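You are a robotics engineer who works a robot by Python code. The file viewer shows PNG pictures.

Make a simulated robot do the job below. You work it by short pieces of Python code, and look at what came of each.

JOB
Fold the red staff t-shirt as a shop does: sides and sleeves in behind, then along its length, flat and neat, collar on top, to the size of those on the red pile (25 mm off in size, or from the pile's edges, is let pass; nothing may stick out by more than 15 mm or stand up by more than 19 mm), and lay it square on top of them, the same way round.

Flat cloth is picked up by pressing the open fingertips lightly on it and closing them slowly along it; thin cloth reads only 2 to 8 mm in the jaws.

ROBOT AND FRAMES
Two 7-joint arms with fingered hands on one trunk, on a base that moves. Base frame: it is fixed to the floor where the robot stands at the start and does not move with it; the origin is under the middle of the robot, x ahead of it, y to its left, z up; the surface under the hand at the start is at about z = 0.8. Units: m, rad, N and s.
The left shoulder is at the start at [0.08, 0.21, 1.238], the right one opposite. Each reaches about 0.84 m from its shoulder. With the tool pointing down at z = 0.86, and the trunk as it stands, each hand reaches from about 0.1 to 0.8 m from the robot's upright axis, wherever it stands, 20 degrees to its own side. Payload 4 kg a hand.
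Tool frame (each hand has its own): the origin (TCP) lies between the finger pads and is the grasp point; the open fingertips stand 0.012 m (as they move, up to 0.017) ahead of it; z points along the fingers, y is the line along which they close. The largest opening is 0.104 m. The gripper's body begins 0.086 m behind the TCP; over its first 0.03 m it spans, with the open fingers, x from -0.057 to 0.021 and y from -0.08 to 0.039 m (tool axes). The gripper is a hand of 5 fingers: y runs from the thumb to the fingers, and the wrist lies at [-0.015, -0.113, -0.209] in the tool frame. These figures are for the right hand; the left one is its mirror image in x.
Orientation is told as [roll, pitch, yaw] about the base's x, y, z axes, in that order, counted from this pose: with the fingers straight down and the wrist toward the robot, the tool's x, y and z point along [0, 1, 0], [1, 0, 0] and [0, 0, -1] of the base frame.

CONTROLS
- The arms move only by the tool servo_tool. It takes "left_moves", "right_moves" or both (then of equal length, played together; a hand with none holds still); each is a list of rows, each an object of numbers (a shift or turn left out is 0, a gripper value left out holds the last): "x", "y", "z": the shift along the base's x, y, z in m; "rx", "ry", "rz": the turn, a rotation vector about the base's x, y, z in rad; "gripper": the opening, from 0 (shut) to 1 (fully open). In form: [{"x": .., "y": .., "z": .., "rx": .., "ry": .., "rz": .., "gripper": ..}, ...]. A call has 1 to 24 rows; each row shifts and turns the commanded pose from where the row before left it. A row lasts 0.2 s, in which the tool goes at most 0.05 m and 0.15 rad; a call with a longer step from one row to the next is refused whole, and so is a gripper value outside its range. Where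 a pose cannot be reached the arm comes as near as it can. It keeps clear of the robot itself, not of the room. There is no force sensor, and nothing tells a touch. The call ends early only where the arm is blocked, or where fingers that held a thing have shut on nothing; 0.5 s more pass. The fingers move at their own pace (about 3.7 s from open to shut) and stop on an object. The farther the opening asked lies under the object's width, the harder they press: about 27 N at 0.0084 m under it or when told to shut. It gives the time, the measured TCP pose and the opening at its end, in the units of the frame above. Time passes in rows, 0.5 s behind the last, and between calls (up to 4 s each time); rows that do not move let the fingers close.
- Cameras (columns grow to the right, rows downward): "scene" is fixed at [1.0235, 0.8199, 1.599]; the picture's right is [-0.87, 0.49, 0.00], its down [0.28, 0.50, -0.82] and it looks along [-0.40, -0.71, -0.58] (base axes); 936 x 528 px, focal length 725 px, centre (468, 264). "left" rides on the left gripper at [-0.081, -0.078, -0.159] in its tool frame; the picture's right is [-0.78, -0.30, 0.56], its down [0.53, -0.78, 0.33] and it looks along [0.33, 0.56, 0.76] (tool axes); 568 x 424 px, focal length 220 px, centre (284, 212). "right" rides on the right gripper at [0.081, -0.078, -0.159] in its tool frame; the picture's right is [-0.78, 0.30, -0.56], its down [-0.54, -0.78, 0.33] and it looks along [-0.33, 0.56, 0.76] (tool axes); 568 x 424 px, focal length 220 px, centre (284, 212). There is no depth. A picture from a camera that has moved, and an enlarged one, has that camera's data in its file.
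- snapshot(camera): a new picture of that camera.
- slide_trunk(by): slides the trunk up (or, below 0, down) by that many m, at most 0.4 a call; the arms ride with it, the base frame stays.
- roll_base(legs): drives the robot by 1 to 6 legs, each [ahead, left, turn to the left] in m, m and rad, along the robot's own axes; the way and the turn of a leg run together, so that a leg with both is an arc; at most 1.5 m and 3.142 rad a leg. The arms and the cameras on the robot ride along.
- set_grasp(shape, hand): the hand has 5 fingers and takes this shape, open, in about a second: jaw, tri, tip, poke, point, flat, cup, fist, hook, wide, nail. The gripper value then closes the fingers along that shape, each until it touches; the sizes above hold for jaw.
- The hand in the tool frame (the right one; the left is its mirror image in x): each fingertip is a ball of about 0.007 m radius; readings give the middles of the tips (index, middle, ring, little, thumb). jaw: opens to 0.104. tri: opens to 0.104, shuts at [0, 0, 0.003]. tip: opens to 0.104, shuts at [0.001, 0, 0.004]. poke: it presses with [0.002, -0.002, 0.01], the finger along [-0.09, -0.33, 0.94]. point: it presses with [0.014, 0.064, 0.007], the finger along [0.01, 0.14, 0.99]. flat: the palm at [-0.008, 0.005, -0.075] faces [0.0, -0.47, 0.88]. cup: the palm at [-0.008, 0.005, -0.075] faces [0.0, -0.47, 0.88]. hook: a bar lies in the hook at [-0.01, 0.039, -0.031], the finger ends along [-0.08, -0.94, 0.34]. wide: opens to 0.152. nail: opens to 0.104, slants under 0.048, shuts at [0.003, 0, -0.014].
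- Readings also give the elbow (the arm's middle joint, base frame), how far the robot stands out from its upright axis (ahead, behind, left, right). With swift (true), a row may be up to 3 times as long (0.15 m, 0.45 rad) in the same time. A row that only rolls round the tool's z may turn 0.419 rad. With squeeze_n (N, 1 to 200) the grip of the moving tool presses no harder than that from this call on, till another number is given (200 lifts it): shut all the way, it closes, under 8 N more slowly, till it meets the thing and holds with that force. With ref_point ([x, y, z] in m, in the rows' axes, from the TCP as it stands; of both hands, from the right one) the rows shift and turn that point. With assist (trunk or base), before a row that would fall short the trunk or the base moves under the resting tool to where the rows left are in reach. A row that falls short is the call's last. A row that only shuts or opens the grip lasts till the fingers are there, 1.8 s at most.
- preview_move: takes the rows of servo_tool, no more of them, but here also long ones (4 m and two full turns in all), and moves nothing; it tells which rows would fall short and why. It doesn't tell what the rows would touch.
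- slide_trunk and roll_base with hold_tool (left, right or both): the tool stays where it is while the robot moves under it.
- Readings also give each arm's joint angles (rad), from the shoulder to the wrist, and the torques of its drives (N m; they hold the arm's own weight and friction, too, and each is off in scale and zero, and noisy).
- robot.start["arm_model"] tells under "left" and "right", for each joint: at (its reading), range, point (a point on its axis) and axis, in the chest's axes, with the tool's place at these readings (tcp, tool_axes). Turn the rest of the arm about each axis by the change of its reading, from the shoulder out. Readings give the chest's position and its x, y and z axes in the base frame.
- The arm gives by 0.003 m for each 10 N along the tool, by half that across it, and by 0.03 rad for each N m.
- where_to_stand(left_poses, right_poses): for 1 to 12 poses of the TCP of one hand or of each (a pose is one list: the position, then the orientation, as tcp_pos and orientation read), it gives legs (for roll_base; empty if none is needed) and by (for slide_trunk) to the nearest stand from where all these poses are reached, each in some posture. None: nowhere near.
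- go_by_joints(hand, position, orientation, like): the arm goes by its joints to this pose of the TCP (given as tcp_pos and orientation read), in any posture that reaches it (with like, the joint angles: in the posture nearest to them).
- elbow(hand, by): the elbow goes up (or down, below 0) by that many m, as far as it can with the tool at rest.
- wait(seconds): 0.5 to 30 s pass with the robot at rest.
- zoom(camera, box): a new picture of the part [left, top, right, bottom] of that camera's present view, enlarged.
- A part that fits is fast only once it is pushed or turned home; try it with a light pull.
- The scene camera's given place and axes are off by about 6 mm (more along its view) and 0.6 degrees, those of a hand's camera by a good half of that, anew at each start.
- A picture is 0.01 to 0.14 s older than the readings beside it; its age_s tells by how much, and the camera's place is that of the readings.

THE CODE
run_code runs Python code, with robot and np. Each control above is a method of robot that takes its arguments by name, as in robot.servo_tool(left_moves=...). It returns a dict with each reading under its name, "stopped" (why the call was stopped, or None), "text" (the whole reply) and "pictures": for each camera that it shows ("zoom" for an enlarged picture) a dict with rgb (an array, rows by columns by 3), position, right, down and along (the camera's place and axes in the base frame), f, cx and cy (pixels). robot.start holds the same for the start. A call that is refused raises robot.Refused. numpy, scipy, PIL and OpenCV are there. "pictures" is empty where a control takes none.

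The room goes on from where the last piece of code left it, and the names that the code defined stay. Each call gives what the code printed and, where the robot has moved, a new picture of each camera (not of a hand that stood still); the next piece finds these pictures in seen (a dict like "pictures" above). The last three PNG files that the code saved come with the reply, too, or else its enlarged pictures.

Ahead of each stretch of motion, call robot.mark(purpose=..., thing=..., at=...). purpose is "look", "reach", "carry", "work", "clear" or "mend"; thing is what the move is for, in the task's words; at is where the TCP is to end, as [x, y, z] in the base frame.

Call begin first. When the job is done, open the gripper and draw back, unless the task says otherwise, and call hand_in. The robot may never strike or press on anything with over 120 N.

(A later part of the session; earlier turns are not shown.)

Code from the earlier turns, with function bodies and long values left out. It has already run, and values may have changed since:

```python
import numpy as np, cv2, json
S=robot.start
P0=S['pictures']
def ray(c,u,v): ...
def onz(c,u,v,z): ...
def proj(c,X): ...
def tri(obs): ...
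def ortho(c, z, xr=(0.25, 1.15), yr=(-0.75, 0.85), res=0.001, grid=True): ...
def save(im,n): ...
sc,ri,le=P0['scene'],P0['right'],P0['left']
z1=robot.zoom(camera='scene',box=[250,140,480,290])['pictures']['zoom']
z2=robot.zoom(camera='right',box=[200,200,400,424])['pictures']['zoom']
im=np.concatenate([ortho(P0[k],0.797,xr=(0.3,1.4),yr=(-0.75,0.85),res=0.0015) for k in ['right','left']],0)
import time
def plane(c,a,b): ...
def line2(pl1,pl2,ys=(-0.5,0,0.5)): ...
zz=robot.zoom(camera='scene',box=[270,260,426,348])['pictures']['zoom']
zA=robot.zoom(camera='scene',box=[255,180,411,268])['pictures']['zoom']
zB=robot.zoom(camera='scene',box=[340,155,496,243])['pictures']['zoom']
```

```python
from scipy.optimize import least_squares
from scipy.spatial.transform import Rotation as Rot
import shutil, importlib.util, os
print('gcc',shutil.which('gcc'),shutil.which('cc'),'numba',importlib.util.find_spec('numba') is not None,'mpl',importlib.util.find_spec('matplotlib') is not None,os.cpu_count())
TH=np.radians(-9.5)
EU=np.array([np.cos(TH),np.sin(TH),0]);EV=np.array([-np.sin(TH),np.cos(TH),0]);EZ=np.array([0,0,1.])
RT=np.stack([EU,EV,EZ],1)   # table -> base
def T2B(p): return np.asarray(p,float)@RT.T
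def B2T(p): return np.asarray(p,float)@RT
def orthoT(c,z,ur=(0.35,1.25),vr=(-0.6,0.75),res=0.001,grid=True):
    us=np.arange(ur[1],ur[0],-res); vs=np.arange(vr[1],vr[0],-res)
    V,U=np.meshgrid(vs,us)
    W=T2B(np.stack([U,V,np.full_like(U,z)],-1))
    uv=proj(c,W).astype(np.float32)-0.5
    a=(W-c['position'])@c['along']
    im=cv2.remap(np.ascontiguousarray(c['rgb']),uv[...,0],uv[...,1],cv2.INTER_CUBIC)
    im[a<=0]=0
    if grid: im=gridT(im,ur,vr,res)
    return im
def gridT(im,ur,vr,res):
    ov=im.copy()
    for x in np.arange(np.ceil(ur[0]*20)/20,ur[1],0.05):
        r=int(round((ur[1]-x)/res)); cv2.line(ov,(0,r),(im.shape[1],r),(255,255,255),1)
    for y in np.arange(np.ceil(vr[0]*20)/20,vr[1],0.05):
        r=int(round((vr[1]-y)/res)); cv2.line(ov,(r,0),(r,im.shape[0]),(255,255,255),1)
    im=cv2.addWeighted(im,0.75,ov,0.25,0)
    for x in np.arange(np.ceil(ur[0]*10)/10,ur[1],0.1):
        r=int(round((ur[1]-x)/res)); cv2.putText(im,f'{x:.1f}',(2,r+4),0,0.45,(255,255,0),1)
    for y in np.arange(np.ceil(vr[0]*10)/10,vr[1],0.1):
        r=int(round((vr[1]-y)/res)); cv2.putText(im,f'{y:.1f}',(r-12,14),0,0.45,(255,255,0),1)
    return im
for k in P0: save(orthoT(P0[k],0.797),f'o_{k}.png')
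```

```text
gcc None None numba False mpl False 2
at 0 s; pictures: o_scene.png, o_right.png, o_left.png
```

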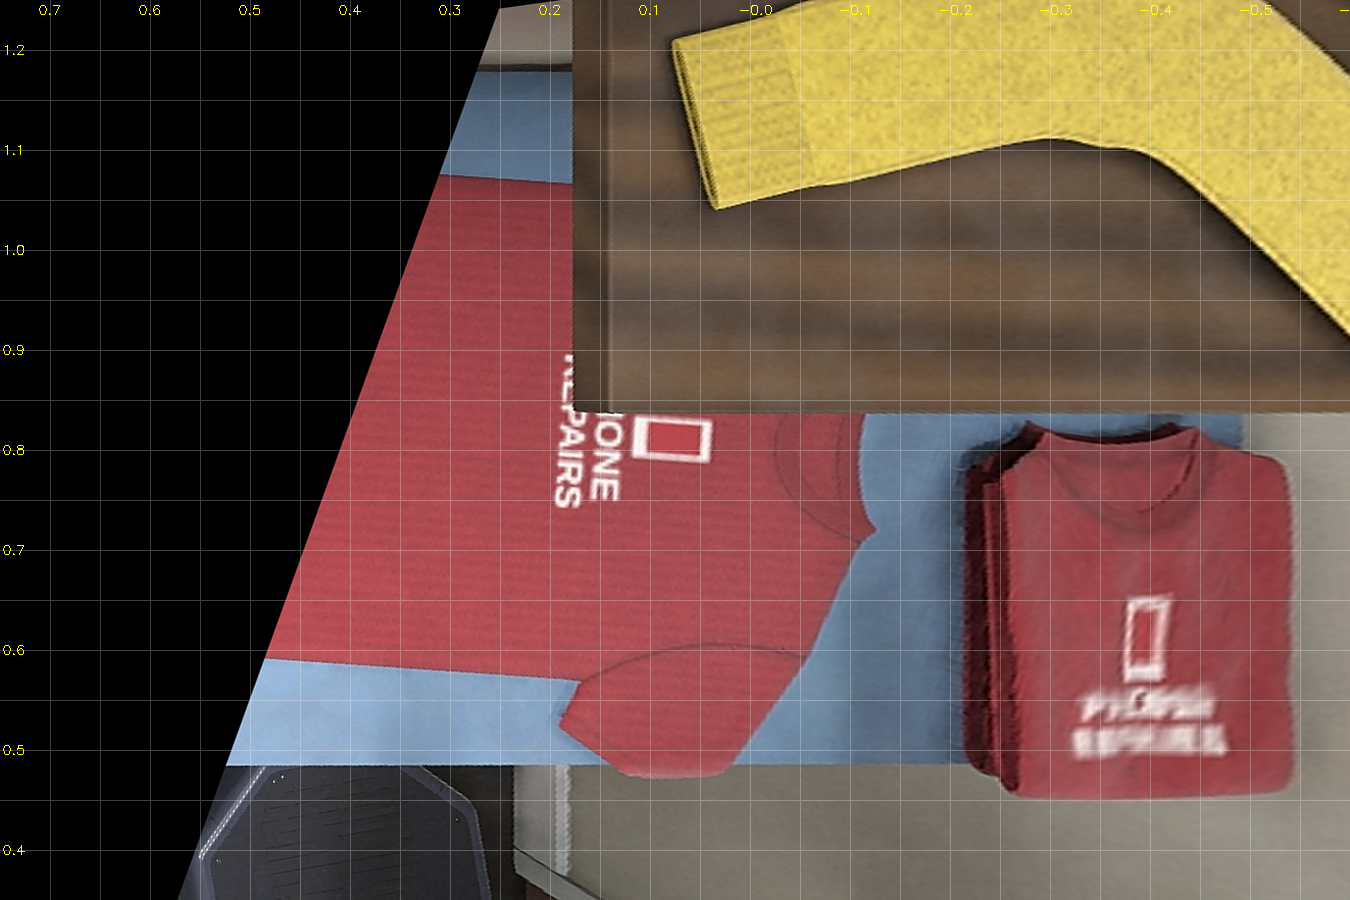

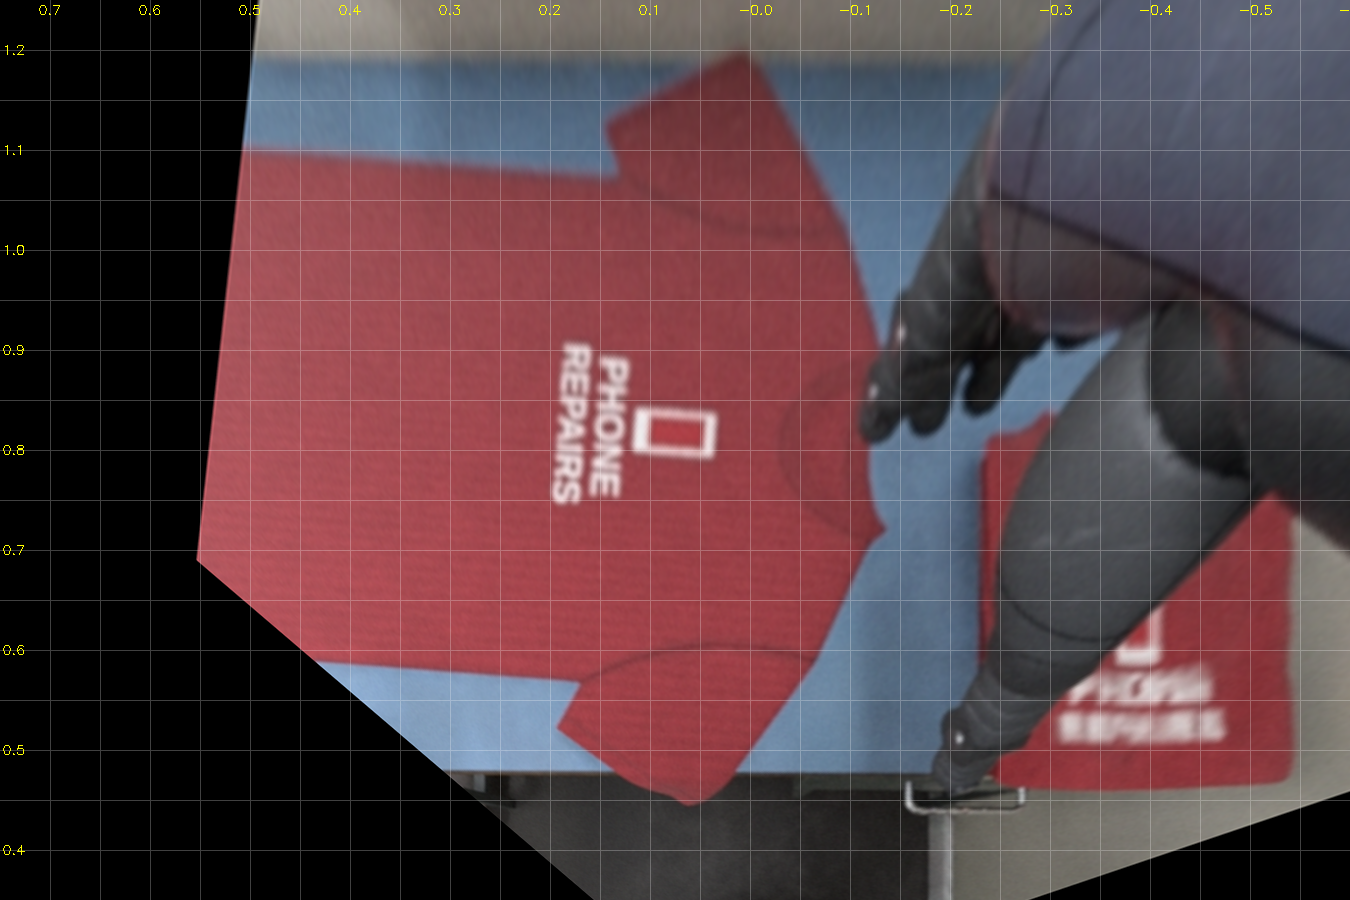

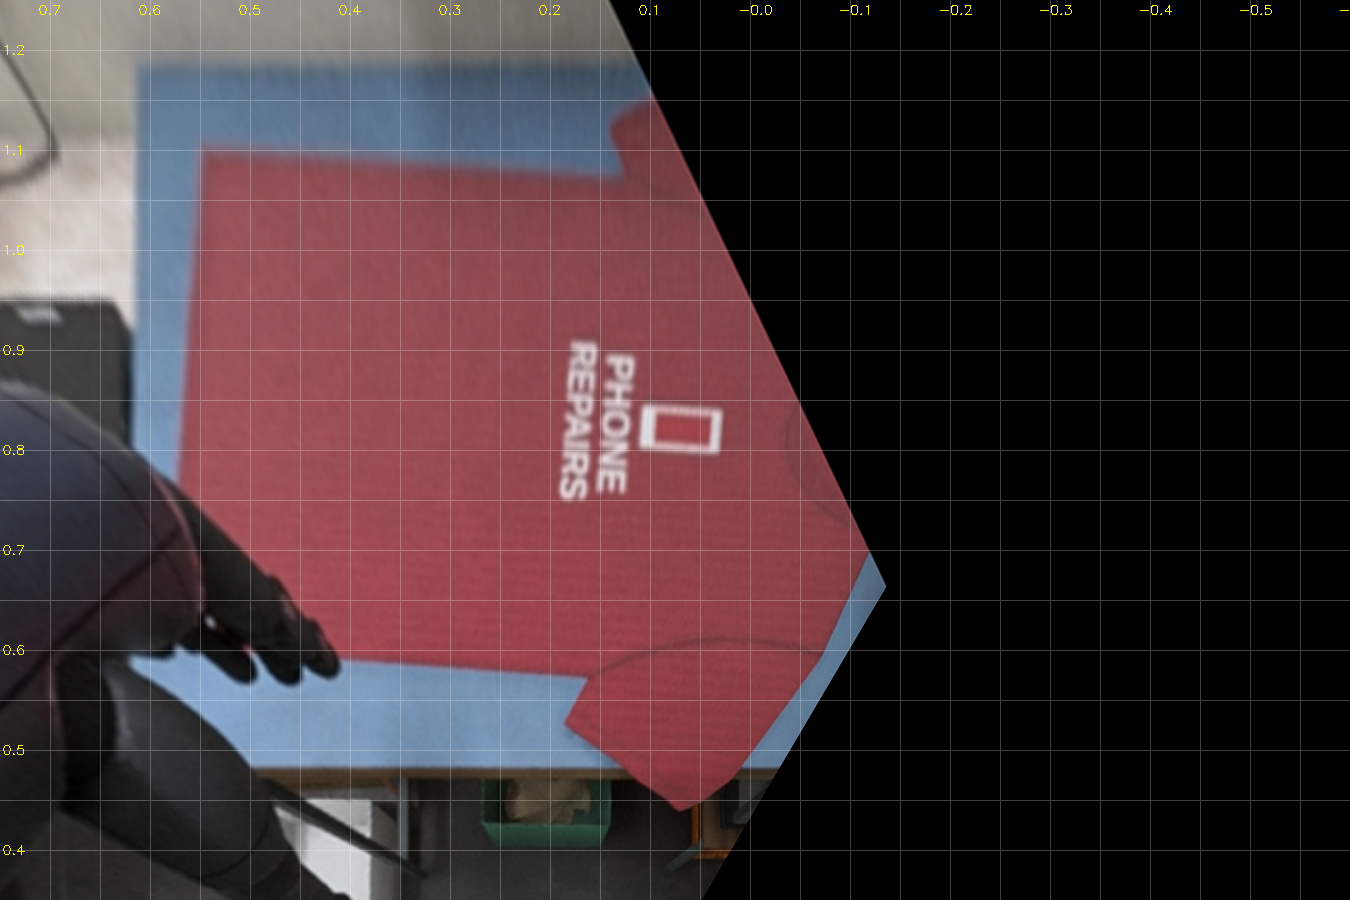

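```python
src=r'''
import numpy as np, cv2, scipy.sparse as sp
from scipy.spatial import Delaunay
ZT=0.797; UE=0.483
half=[(0,0.254),(0.417,0.255),(0.397,0.301),(0.539,0.389),(0.648,0.216),(0.695,0.095),(0.708,0.081),(0.688,0.045)]
OUT=np.array(half+[(0.684,0)]+[(s,-w) for s,w in half[::-1]])
def mesh(h=0.022):
    pts=[]
    for i in range(len(OUT)):
        a,b=OUT[i],OUT[(i+1)%len(OUT)];n=max(1,int(round(np.linalg.norm(b-a)/h)))
        pts+=[a+(b-a)*k/n for k in range(n)]
    c=(OUT*1000).astype(np.float32)
    for j,w in enumerate(np.arange(-20,21)*h*0.866):
        for s in np.arange(0,0.72,h)+(j%2)*h/2:
            if cv2.pointPolygonTest(c,(s*1000,w*1000),True)>h*600: pts.append(np.array([s,w]))
    P=np.array(pts);T=Delaunay(P).simplices
    cen=P[T].mean(1);e1=P[T[:,1]]-P[T[:,0]];e2=P[T[:,2]]-P[T[:,0]];A=0.5*(e1[:,0]*e2[:,1]-e1[:,1]*e2[:,0])
    k=np.array([cv2.pointPolygonTest(c,(x*1000,y*1000),True)>0.5 for x,y in cen])&(abs(A)>1e-6)
    T=T[k];A=A[k];T[A<0]=T[A<0][:,::-1]
    return P,T,abs(A)
class Cloth:
    def __init__(s,c=0.018,mu=0.6,h=0.022,k=70.,rho=0.3):
        s.P,s.T,A=mesh(h);P,T=s.P,s.T;n=len(P);s.mu=mu;s.k=k
        m=np.zeros(n);np.add.at(m,T.ravel(),np.repeat(A/3,3));s.m=np.maximum(m,0.5*np.median(m))*rho
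        ed={}
        for t,(a,b,c_) in enumerate(T):
            for i,j,o in((a,b,c_),(b,c_,a),(c_,a,b)): ed.setdefault((min(i,j),max(i,j)),[]).append((o,t))
        E=np.array(list(ed));ne=len(E)
        s.D=sp.csr_matrix((np.tile([1.,-1.],ne),(np.repeat(np.arange(ne),2),E.ravel())),shape=(ne,n));s.DT=s.D.T.tocsr()
        s.L=np.linalg.norm(s.D@P,axis=1)
        B=rho*9.81*c**3;r=[];cc=[];vv=[];q=0
        def cot(a,b): return a@b/abs(a[0]*b[1]-a[1]*b[0])
        for (i,j),o in ed.items():
            if len(o)<2: continue
            (k2,t0),(k3,t1)=o
            e0=P[j]-P[i];c01=cot(e0,P[k2]-P[i]);c02=cot(e0,P[k3]-P[i]);c03=cot(-e0,P[k2]-P[j]);c04=cot(-e0,P[k3]-P[j])
            K=np.array([c03+c04,c01+c02,-c01-c03,-c02-c04])*np.sqrt(B/(A[t0]+A[t1]))
            r+=[q]*4;cc+=[i,j,k2,k3];vv+=list(K);q+=1
        K=sp.csr_matrix((vv,(r,cc)),shape=(q,n));s.Q=(K.T@K).tocsr()
        s.v=np.zeros((n,3));s.pins=[]
    def place(s,H,ang,flip=False):
        a=np.array([-np.sin(ang),-np.cos(ang)]);nn=np.array([-np.cos(ang),np.sin(ang)])*(-1 if flip else 1)
        s.x=np.c_[np.array(H)+s.P[:,:1]*a+s.P[:,1:]*nn,np.full(len(s.P),ZT)]
    def near(s,sw): return int(np.argmin(np.linalg.norm(s.P-sw,axis=1)))
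    def run(s,idx,to,T,dt=0.0006,damp=2.5):
        n=int(T/dt);idx=list(idx)
        vp=(np.array(to)-s.x[idx])/(n*dt) if idx else None
        x,v=s.x,s.v;im=(dt/s.m)[:,None];R=0.012
        for it in range(n):
            d=s.D@(x+v*0.0002);l=np.sqrt(np.einsum('ij,ij->i',d,d))
            e=1-s.L/l;e=np.where(e<0,e*0.3,e)
            f=-(s.DT@(d*(s.k*e)[:,None]))-s.Q@x
            v+=f*im;v[:,2]-=9.81*dt;v*=1-damp*dt
            y=x+v*dt
            du=np.minimum(y[:,0]-(UE+R),0);dz=y[:,2]-(ZT-R);dz=np.where(dz>0,dz,np.minimum(dz+0.004,0))
            dist=np.hypot(du,dz);c=np.nonzero(dist<R)[0]
            if len(c):
                dd=np.maximum(dist[c],1e-6);N=np.c_[du[c]/dd,np.zeros(len(c)),dz[c]/dd]
                jn=(R-dist[c])/dt;vc=v[c]+N*jn[:,None];vt=vc-N*np.einsum('ij,ij->i',vc,N)[:,None]
                lt=np.sqrt(np.einsum('ij,ij->i',vt,vt))+1e-9
                v[c]=vc-vt*np.minimum(1,s.mu*jn/lt)[:,None]
            if idx: v[idx]=vp
            x+=v*dt
    def draw(s,sc=380):
        ims=[];x=s.x;T=s.T
        N=np.cross(x[T[:,1]]-x[T[:,0]],x[T[:,2]]-x[T[:,0]]);N/=np.linalg.norm(N,axis=1)[:,None]+1e-12
        for view in 'tfs':
            if view=='t': q=np.c_[0.75-x[:,1],1.25-x[:,0]];dep=x[:,2];nv=N[:,2]
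            if view=='f': q=np.c_[0.75-x[:,1],1.62-x[:,2]];dep=-x[:,0];nv=-N[:,0]
            if view=='s': q=np.c_[x[:,0]-0.25,1.62-x[:,2]];dep=-x[:,1];nv=-N[:,1]
            im=np.full((sc,sc,3),235,np.uint8);q=(q*sc*8).astype(np.int32)
            if view=='t': cv2.rectangle(im,(int(.135*sc),int(.065*sc)),(sc,int((1.25-UE)*sc)),(150,190,230),-1)
            if view=='s':
                cv2.line(im,(int((UE-.25)*sc),int((1.62-ZT)*sc)),(sc,int((1.62-ZT)*sc)),(0,0,200),1)
                cv2.line(im,(int((.858-.25)*sc),int((1.62-1.235)*sc)),(sc,int((1.62-1.235)*sc)),(90,50,0),3)
            for t in np.argsort(dep[T].mean(1)+1e-4*(nv<0)):
                b=0.35+0.65*abs(nv[t])**2;col=(230*b,50*b,50*b) if nv[t]<0 else (230*b,180*b,60*b)
                cv2.fillConvexPoly(im,q[T[t]],col,8,3)
            ims.append(im)
        return np.concatenate(ims,0)
'''
open('clothsim.py','w').write(src)
import importlib,sys
sys.path.insert(0,'.')
import clothsim as cs; importlib.reload(cs)
C=cs.Cloth(); print(len(C.P),C.m.sum())
C.place((0.8505,0.5655),np.radians(3.9))
t=time.time();C.run([],[],1.0);print(time.time()-t, C.x[C.near((0.539,0.389))])
iR=C.near((0.535,0.365));iL=C.near((0.02,0.235));print(C.P[iR],C.P[iL],C.x[[iR,iL]])
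fr=[]
def go(R,L,T,show=True):
    C.run([iR,iL],[R,L],T)
    if show: fr.append(C.draw())
vR,vL=0.07,0.565
go((0.45,vR,1.05),(0.52,vL,0.95),2)
go((0.44,vR,1.56),(0.44,vL,1.43),4,False)
go((0.44,vR,1.56),(0.44,vL,1.43),1.5)
go((0.44,vR,1.47),(0.44,vL,1.34),1,False)
go((0.62,vR,1.44),(0.62,vL,1.31),2)
go((0.85,vR,1.17),(0.85,vL,1.04),3)
go((1.0,vR,1.02),(1.0,vL,0.89),2)
save(np.concatenate(fr,1),'sim.png');print(time.time()-t)
```

```text
939 0.11430808101670481
0.7182261943817139 [0.45490709 0.05359837 0.74201827]
[0.539    0.361988] [0.022    0.228624] [[0.46919852 0.05205403 0.76484589]
 [0.62090909 0.55910087 0.797     ]]
9.653367519378662
at 0 s; pictures: sim.png
```

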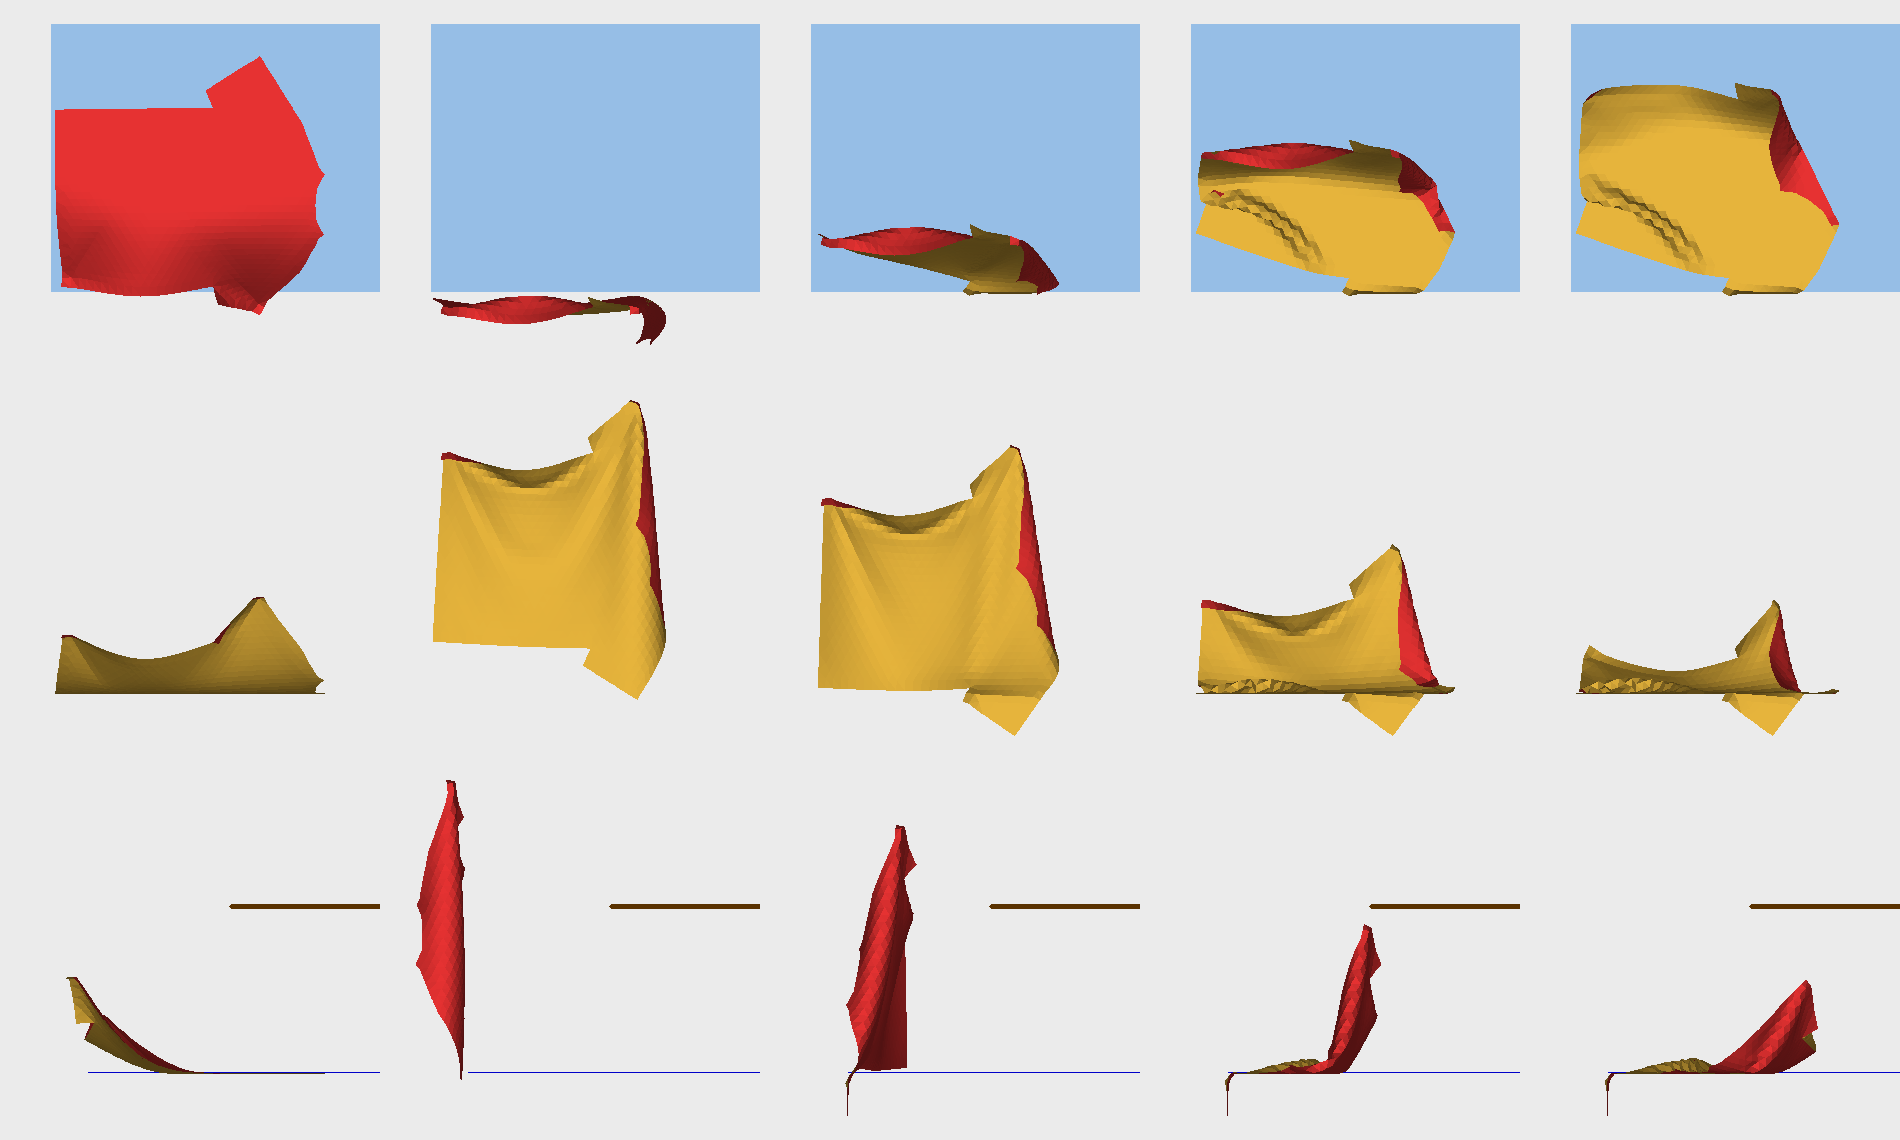

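```python
for c in (0.022,0.026,0.03,0.035):
    C=cs.Cloth(c=c);C.place((0.8505,0.5655),np.radians(3.9));C.run([],[],1.5,dt=0.0004);print(c,C.x[C.near((0.539,0.389))])
def trial(c,mu,gR,gL,path,dt=0.0005):
    C=cs.Cloth(c=c,mu=mu);C.place((0.8505,0.5655),np.radians(3.9));C.run([],[],0.6,dt=dt)
    iR=C.near(gR);iL=C.near(gL);fr=[]
    for R,L,T,sh in path:
        C.run([iR,iL],[R,L],T,dt=dt)
        if sh: fr.append(C.draw(300))
    return C,np.concatenate(fr,1)
vR,vL=0.05,0.57
path=[((0.45,vR,1.05),(0.52,vL,0.95),2,0),((0.42,vR,1.45),(0.42,vL,1.33),3,0),((0.42,vR,1.2),(0.42,vL,1.08),2.5,1),
((0.75,vR,1.15),(0.70,vL,1.04),3,1),((1.08,vR,1.15),(0.98,vL,1.04),3,1),((1.0,vR,1.02),(0.98,vL,0.90),1.5,1),((0.85,vR,0.94),(0.90,vL,0.88),1.5,1),((0.72,vR,0.82),(0.85,vL,0.82),1.5,1)]
t=time.time()
C,im=trial(0.028,0.6,(0.535,0.365),(0.02,0.235),path);save(im,'sim1.png')
C,im=trial(0.02,0.9,(0.535,0.365),(0.02,0.235),path);save(im,'sim2.png');print(time.time()-t)
```

```text
0.022 [0.45948353 0.05382029 0.73943884]
0.026 [0.44854115 0.05391764 0.74713528]
0.03 [0.43785296 0.05418372 0.75874826]
0.035 [0.43605382 0.05423951 0.76148096]
17.065053462982178
at 0 s; pictures: sim1.png, sim2.png
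```

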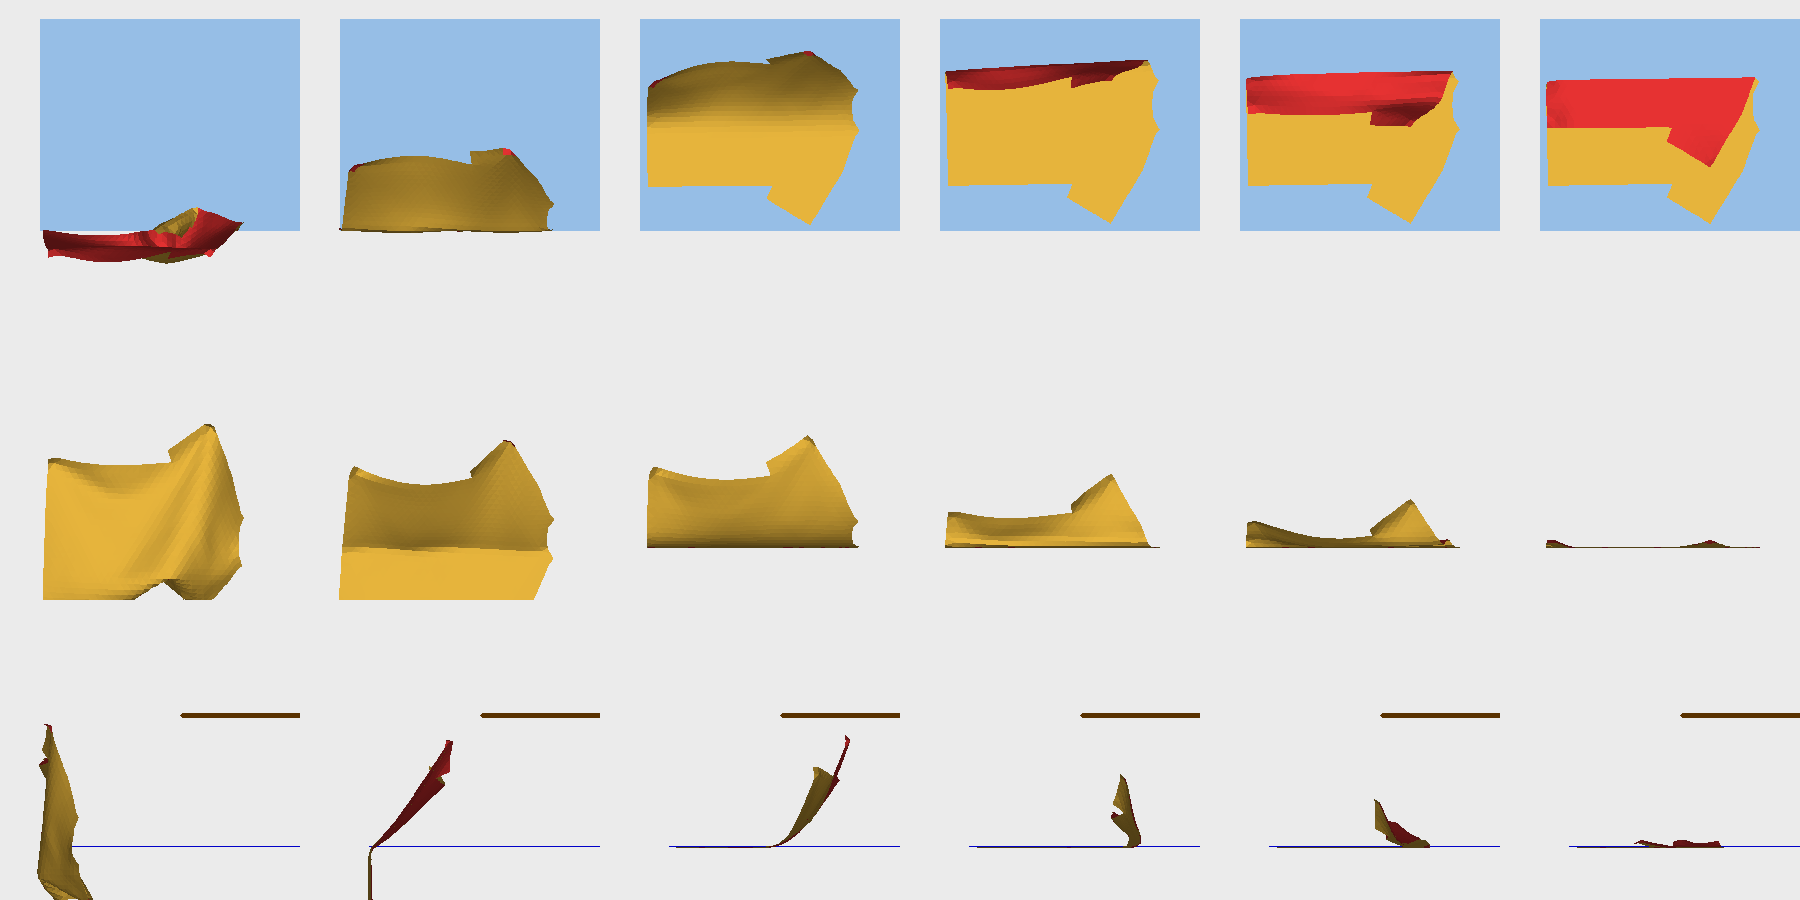

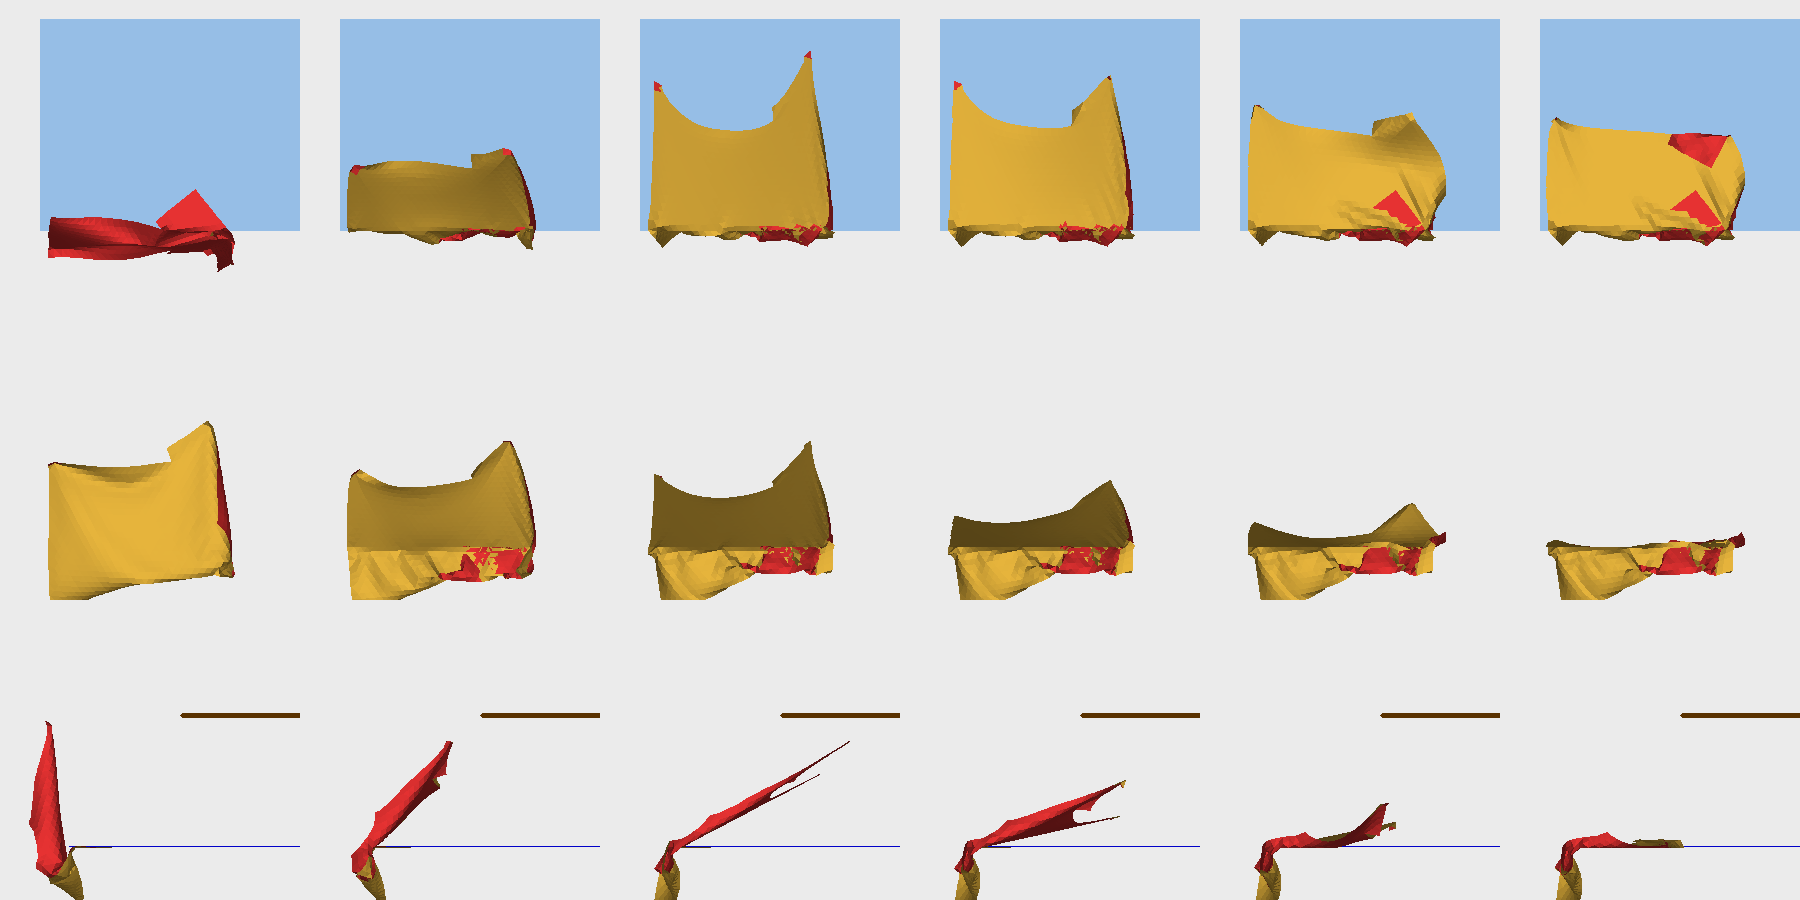

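```python
AM=S['arm_model']
R0=np.array([[0,1,0],[1,0,0],[0,0,-1.]]).T
def rv(a): return Rot.from_rotvec(a).as_matrix()
def fk(h,q):
    m=AM[h];R=np.eye(3);t=np.zeros(3);pts=[];axs=[]
    for i in range(7):
        p=np.array(m['point'][i]);a=np.array(m['axis'][i]);a=a/np.linalg.norm(a)
        pts.append(R@p+t);axs.append(R@a)
        Ri=rv(a*(q[i]-m['at'][i]));t=t+R@(p-Ri@p);R=R@Ri
    return R@np.array(m['tcp'])+t,R@np.array(m['tool_axes']).T,np.array(pts),np.array(axs)
def ik(h,p,R,q0,it=150,mid=0.02):
    q=np.array(q0,float);rg=np.array(AM[h]['range']);c=rg.mean(1);w=(rg[:,1]-rg[:,0])/2
    for k in range(it):
        P,Rr,pts,axs=fk(h,q)
        e=np.r_[p-P,0.3*Rot.from_matrix(R@Rr.T).as_rotvec()]
        J=np.r_[np.cross(axs,P-pts).T,0.3*axs.T]
        Ji=J.T@np.linalg.inv(J@J.T+1e-4*np.eye(6))
        dq=Ji@e+(np.eye(7)-Ji@J)@(-mid*10*((q-c)/w)**3)*(k<it-10)
        q=np.clip(q+dq*min(1,0.2/(abs(dq).max()+1e-9)),rg[:,0]+0.02,rg[:,1]-0.02)
    return q,np.linalg.norm(e),pts
# tool orientation in table axes: pitch>0 = fingers point away from the wrist side, yaw about z, roll about the closing axis
def ori(pitch=0,yaw=0,roll=0):
    return rv(EZ*np.radians(yaw))@rv(np.array([0,-1.,0])*np.radians(pitch))@rv(np.array([1.,0,0])*np.radians(roll))@R0
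def chk(h,base,seq,q,zs=1.238):
    bu,bv,bh=base;Rb=rv(EZ*np.radians(bh));o=np.array([bu,bv,zs])
    for p,R in seq:
        q,e,pts=ik(h,Rb.T@(np.array(p)-o),Rb.T@R,q,it=60)
        print(h,p,'err %.3f'%e,np.round(q,2),'elb',np.round(Rb@pts[3]+o,2),'wr',np.round(Rb@pts[5]+o,2))
    return q
qR=np.array(S['right_joint angles']);qL=np.array(S['left_joint angles'])
for q0 in (qR,np.array([0.5,0.5,-0.5,1.5,0,-0.5,0])):
    q=chk('right',(-0.03,0.31,0),[((0.44,0.06,0.95),ori(40)),((0.467,0.06,0.795),ori(75)),((0.45,0.06,1.05),ori(70)),((0.43,0.06,1.3),ori(90)),((0.42,0.06,1.52),ori(110)),((0.42,0.06,1.25),ori(85)),((0.75,0.06,1.15),ori(65))],q0)
    q=chk('right',(0.25,0.31,0),[((1.03,0.06,1.13),ori(65)),((1.0,0.06,1.02),ori(55)),((0.72,0.06,0.82),ori(35))],q);print()
q=chk('left',(-0.03,0.31,0),[((0.62,0.56,0.81),ori(0,-40)),((0.52,0.56,0.95),ori(30,-20)),((0.43,0.56,1.2),ori(70,-10)),((0.42,0.56,1.4),ori(100)),((0.42,0.56,1.13),ori(70)),((0.70,0.56,1.04),ori(50))],qL)
q=chk('left',(0.25,0.31,0),[((0.95,0.56,1.02),ori(45)),((0.98,0.56,0.9),ori(35)),((0.87,0.56,0.82),ori(0,-40))],q)
```

```text
right (0.44, 0.06, 0.95) err 0.000 [-1.25  0.84  2.26  2.08  0.74 -1.14 -1.57] elb [0.11 0.32 1.05] wr [0.22 0.04 1.04]
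right (0.467, 0.06, 0.795) err 0.000 [-0.88  0.38  2.13  0.81  1.84 -1.48 -2.65] elb [0.11 0.2  0.96] wr [0.24 0.05 0.74]
right (0.45, 0.06, 1.05) err 0.000 [-1.23  0.85  2.33  2.02  1.36 -1.26 -1.87] elb [0.11 0.33 1.05] wr [0.21 0.04 1.01]
right (0.43, 0.06, 1.3) err 0.000 [-0.71  0.21  1.08  2.37  0.99 -0.48 -0.87] elb [0.08 0.15 0.94] wr [0.22 0.05 1.19]
right (0.42, 0.06, 1.52) err 0.000 [-0.22  1.02  0.48  2.17  0.58 -0.7  -0.66] elb [0.29 0.16 1.07] wr [0.26 0.05 1.34]
right (0.42, 0.06, 1.25) err 0.000 [-0.33 -0.12  0.64  2.39  1.03 -0.25 -0.79] elb [-0.    0.09  0.94] wr [0.2  0.05 1.16]
right (0.75, 0.06, 1.15) err 0.000 [-0.02  0.78  0.24  1.16  0.8  -0.26 -0.92] elb [0.25 0.11 1.01] wr [0.51 0.05 1.14]
right (1.03, 0.06, 1.13) err 0.000 [ 0.12  0.74 -0.01  1.14  0.82 -0.15 -0.79] elb [0.51 0.08 1.  ] wr [0.79 0.05 1.12]
right (1.0, 0.06, 1.02) err 0.000 [ 0.14  0.58 -0.03  1.16  0.7  -0.18 -0.68] elb [0.47 0.08 0.98] wr [0.76 0.05 1.05]
right (0.72, 0.06, 0.82) err 0.000 [-0.13 -0.33  0.29  1.71  0.92 -0.2  -0.86] elb [0.21 0.09 0.96] wr [0.51 0.05 0.93]

right (0.44, 0.06, 0.95) err 0.000 [ 0.48 -0.32 -0.13  2.08  0.67 -0.55 -0.72] elb [-0.05  0.15  0.96] wr [0.22 0.05 1.04]
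right (0.467, 0.06, 0.795) err 0.000 [ 1.01 -0.04 -0.66  0.81  2.78 -1.21 -2.9 ] elb [0.02 0.12 0.94] wr [0.24 0.05 0.74]
right (0.45, 0.06, 1.05) err 0.000 [ 0.92 -0.4  -0.43  2.02  1.83 -0.56 -1.88] elb [-0.04  0.2   0.97] wr [0.21 0.04 1.01]
right (0.43, 0.06, 1.3) err 0.000 [ 0.6   0.11 -0.31  2.37  0.74 -0.32 -0.51] elb [0.06 0.09 0.94] wr [0.22 0.05 1.19]
right (0.42, 0.06, 1.52) err 0.000 [ 0.29  0.92 -0.05  2.17  0.22 -0.52  0.05] elb [0.26 0.03 1.04] wr [0.26 0.05 1.34]
right (0.42, 0.06, 1.25) err 0.000 [ 0.48 -0.1  -0.14  2.39  1.13 -0.33 -0.94] elb [0.   0.12 0.94] wr [0.2  0.05 1.16]
right (0.75, 0.06, 1.15) err 0.000 [ 0.2   0.78 -0.16  1.16  0.42 -0.16 -0.28] elb [0.24 0.06 1.01] wr [0.51 0.05 1.14]
right (1.03, 0.06, 1.13) err 0.000 [ 0.24  0.75 -0.22  1.14  0.44 -0.1  -0.27] elb [0.51 0.05 1.01] wr [0.79 0.05 1.12]
right (1.0, 0.06, 1.02) err 0.000 [ 0.27  0.59 -0.25  1.16  0.42 -0.14 -0.28] elb [0.47 0.05 0.98] wr [0.76 0.05 1.05]
right (0.72, 0.06, 0.82) err 0.000 [ 0.23 -0.32  0.04  1.71  1.07 -0.3  -1.12] elb [0.22 0.12 0.96] wr [0.51 0.05 0.93]

left (0.62, 0.56, 0.81) err 0.000 [ 0.49  0.91 -0.76  0.65  1.1  -0.99 -0.94] elb [0.24 0.64 1.04] wr [0.54 0.64 1.02]
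left (0.52, 0.56, 0.95) err 0.000 [ 0.74  0.22 -0.38  1.75  0.83 -1.03 -0.75] elb [0.08 0.56 0.94] wr [0.33 0.64 1.07]
left (0.43, 0.56, 1.2) err 0.000 [ 0.59  0.01 -0.03  2.34  1.14 -0.79 -0.74] elb [0.03 0.51 0.94] wr [0.2  0.62 1.16]
left (0.42, 0.56, 1.4) err 0.000 [ 0.31  0.46 -0.02  2.35  0.47 -0.44 -0.2 ] elb [0.16 0.55 0.96] wr [0.23 0.57 1.25]
left (0.42, 0.56, 1.13) err 0.000 [ 0.32 -0.36  0.06  2.31  1.41 -0.35 -1.26] elb [-0.07  0.48  0.96] wr [0.18 0.57 1.09]
left (0.7, 0.56, 1.04) err 0.000 [ 0.22  0.57 -0.14  1.32  0.31 -0.38 -0.22] elb [0.19 0.55 0.98] wr [0.47 0.57 1.09]
left (0.95, 0.56, 1.02) err 0.000 [ 0.22  0.49 -0.12  1.43  0.27 -0.5  -0.2 ] elb [0.45 0.55 0.97] wr [0.72 0.57 1.09]
left (0.98, 0.56, 0.9) err 0.000 [ 0.21  0.57 -0.15  1.04  0.3  -0.36 -0.24] elb [0.47 0.55 0.98] wr [0.77 0.57 1.01]
left (0.87, 0.56, 0.82) err 0.000 [ 0.53  0.77 -0.59  0.88  0.89 -1.12 -0.89] elb [0.49 0.63 1.01] wr [0.79 0.64 1.03]
at 0 s; pictures: none, as the robot has not moved
```

```python
ST=dict(S); LOG=[]
def upd(r):
    global ST
    for k,v in r.items():
        if k!='pictures': ST[k]=v
    if r.get('stopped'): print('STOPPED',r['stopped'])
    return r
def poseT(h,st=None):
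    st=st or ST
    return B2T(st[h+'_tcp_pos']), RT.T@Rot.from_euler('xyz',st[h+'_orientation']).as_matrix()@R0
def baseT():
    x,y,a=ST['robot x, y, heading'];p=B2T([x,y,0]);return p[0],p[1],np.degrees(a-TH)
def eul(R): return Rot.from_matrix(RT@R@R0.T).as_euler('xyz').tolist()
def show():
    print('t',ST['clock'],'base',np.round(baseT(),3),'chest z',ST['chest position'][2])
    for h in ('left','right'):
        p,R=poseT(h);print(h,np.round(p,4),'z-axis',np.round(R[:,2],3),'y-axis',np.round(R[:,1],3),'w',ST[h+'_grip_width'],'elb',np.round(B2T(ST[h+'_elbow']),2),'q',ST[h+'_joint angles'])
def leg(u,v,hd):
    bu,bv,bh=baseT();dth=np.radians(hd-bh);d=rv(-EZ*(np.radians(bh)+dth/2))@np.array([u-bu,v-bv,0])
    k=1/np.sinc(dth/2/np.pi);return [float(d[0]*k),float(d[1]*k),float(dth)]
CMD={}
def sync(*hs):
    for h in hs or ('left','right'): CMD[h]=poseT(h)
def keep(tag,pics):
    LOG.append((tag,dict(ST),{k:dict(v) for k,v in pics.items()}))
keep('start',P0)
robot.mark(purpose='reach',thing='red staff t-shirt, near sleeve and hem corner',at=T2B([0.447,0.18,1.11]).tolist())
L=leg(-0.03,0.31,0);print(L)
r=upd(robot.roll_base(legs=[L]));show();sync();print(r['pictures'].keys())
```

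```text
[-0.004800245400124493, 0.3112396430253849, -0.16380627893946131]
t 2.7 base [-0.03   0.308 -0.355] chest z 1.2379
left [0.3807 0.5353 1.0171] z-axis [-0.002 -0.004 -1.   ] y-axis [ 1.    -0.005 -0.002] w 0.1037 elb [0.12 0.74 1.05] q [1.192, 0.913, -1.276, 2.276, 0.698, -1.703, 0.677]
right [0.4464 0.1814 1.1111] z-axis [-0.003 -0.004 -1.   ] y-axis [ 1.    -0.005 -0.003] w 0.1037 elb [0.18 0.36 1.14] q [-1.049, 1.292, 1.004, 1.963, -1.047, -1.7, -0.637]
dict_keys([])
at 3 s; pictures: scene, right, left
```

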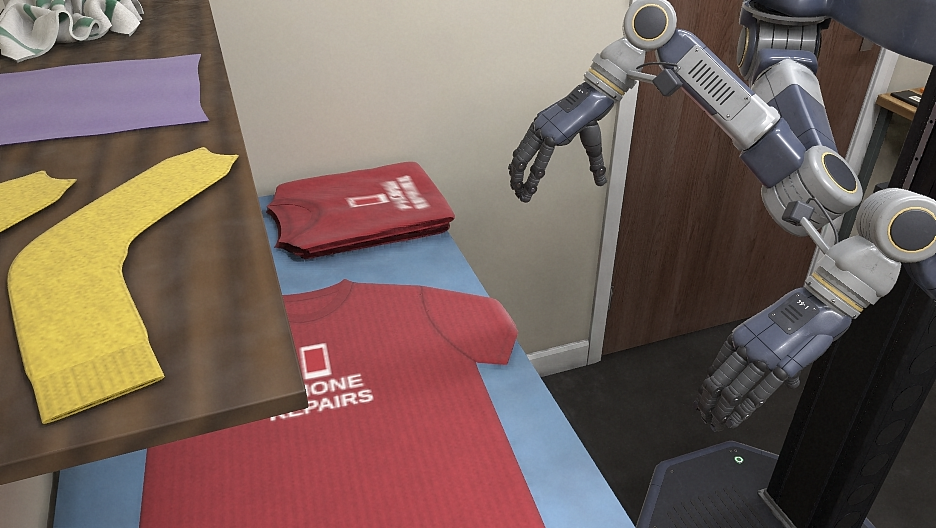

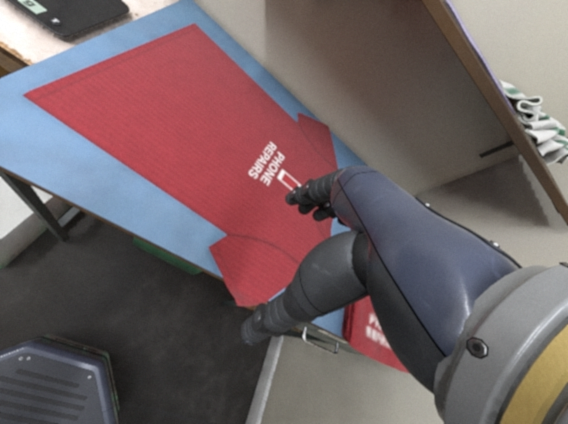

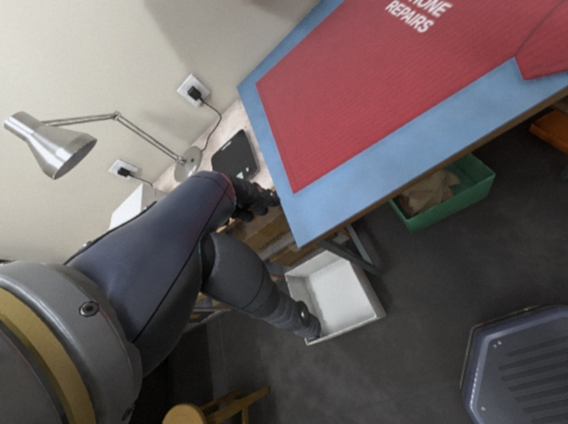

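```python
keep('stand1',seen)
def patch(c,u,v,z,r=0.03,res=0.001):
    n=int(r/res);g=np.arange(n,-n-1,-1)*res
    V,U=np.meshgrid(v+g,u+g);uv=proj(c,T2B(np.stack([U,V,np.full_like(U,z)],-1))).astype(np.float32)-0.5
    H,W=c['rgb'].shape[:2]
    if uv.min()<0 or uv[...,0].max()>W-1 or uv[...,1].max()>H-1: return None
    return cv2.remap(np.ascontiguousarray(c['rgb']),uv[...,0],uv[...,1],cv2.INTER_CUBIC)
views={'s':('scene',LOG[0][2]['scene']),'r0':('right',LOG[0][2]['right']),'l0':('left',LOG[0][2]['left']),'r1':('right',LOG[1][2]['right']),'l1':('left',LOG[1][2]['left'])}
feats={'armpitN':(0.568,0.167,0.02),'lowN':(0.523,0.19,0.025),'shN':(0.591,-0.066,0.03),'colN':(0.72,-0.13,0.03),'phone':(0.81,0.045,0.022),'S':(0.76,0.17,0.04),'R':(0.89,0.16,0.04),'hemN':(0.597,0.582,0.028),'hemF':(1.104,0.549,0.04),'armpitF':(1.08,0.135,0.05),'tNL':(0.483,0.615,0.025),'tFL':(1.185,0.612,0.04)}
rows=[]
for f,(u,v,r_) in feats.items():
    row=[]
    for k,(nm,c) in views.items():
        p=patch(c,u,v,0.797,r_)
        row.append(np.zeros((120,120,3),np.uint8) if p is None else cv2.resize(p,(120,120)))
    rows.append(np.concatenate(row,0))
save(np.concatenate(rows,1),'p.png')
```

```text
at 3 s; pictures: p.png
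```

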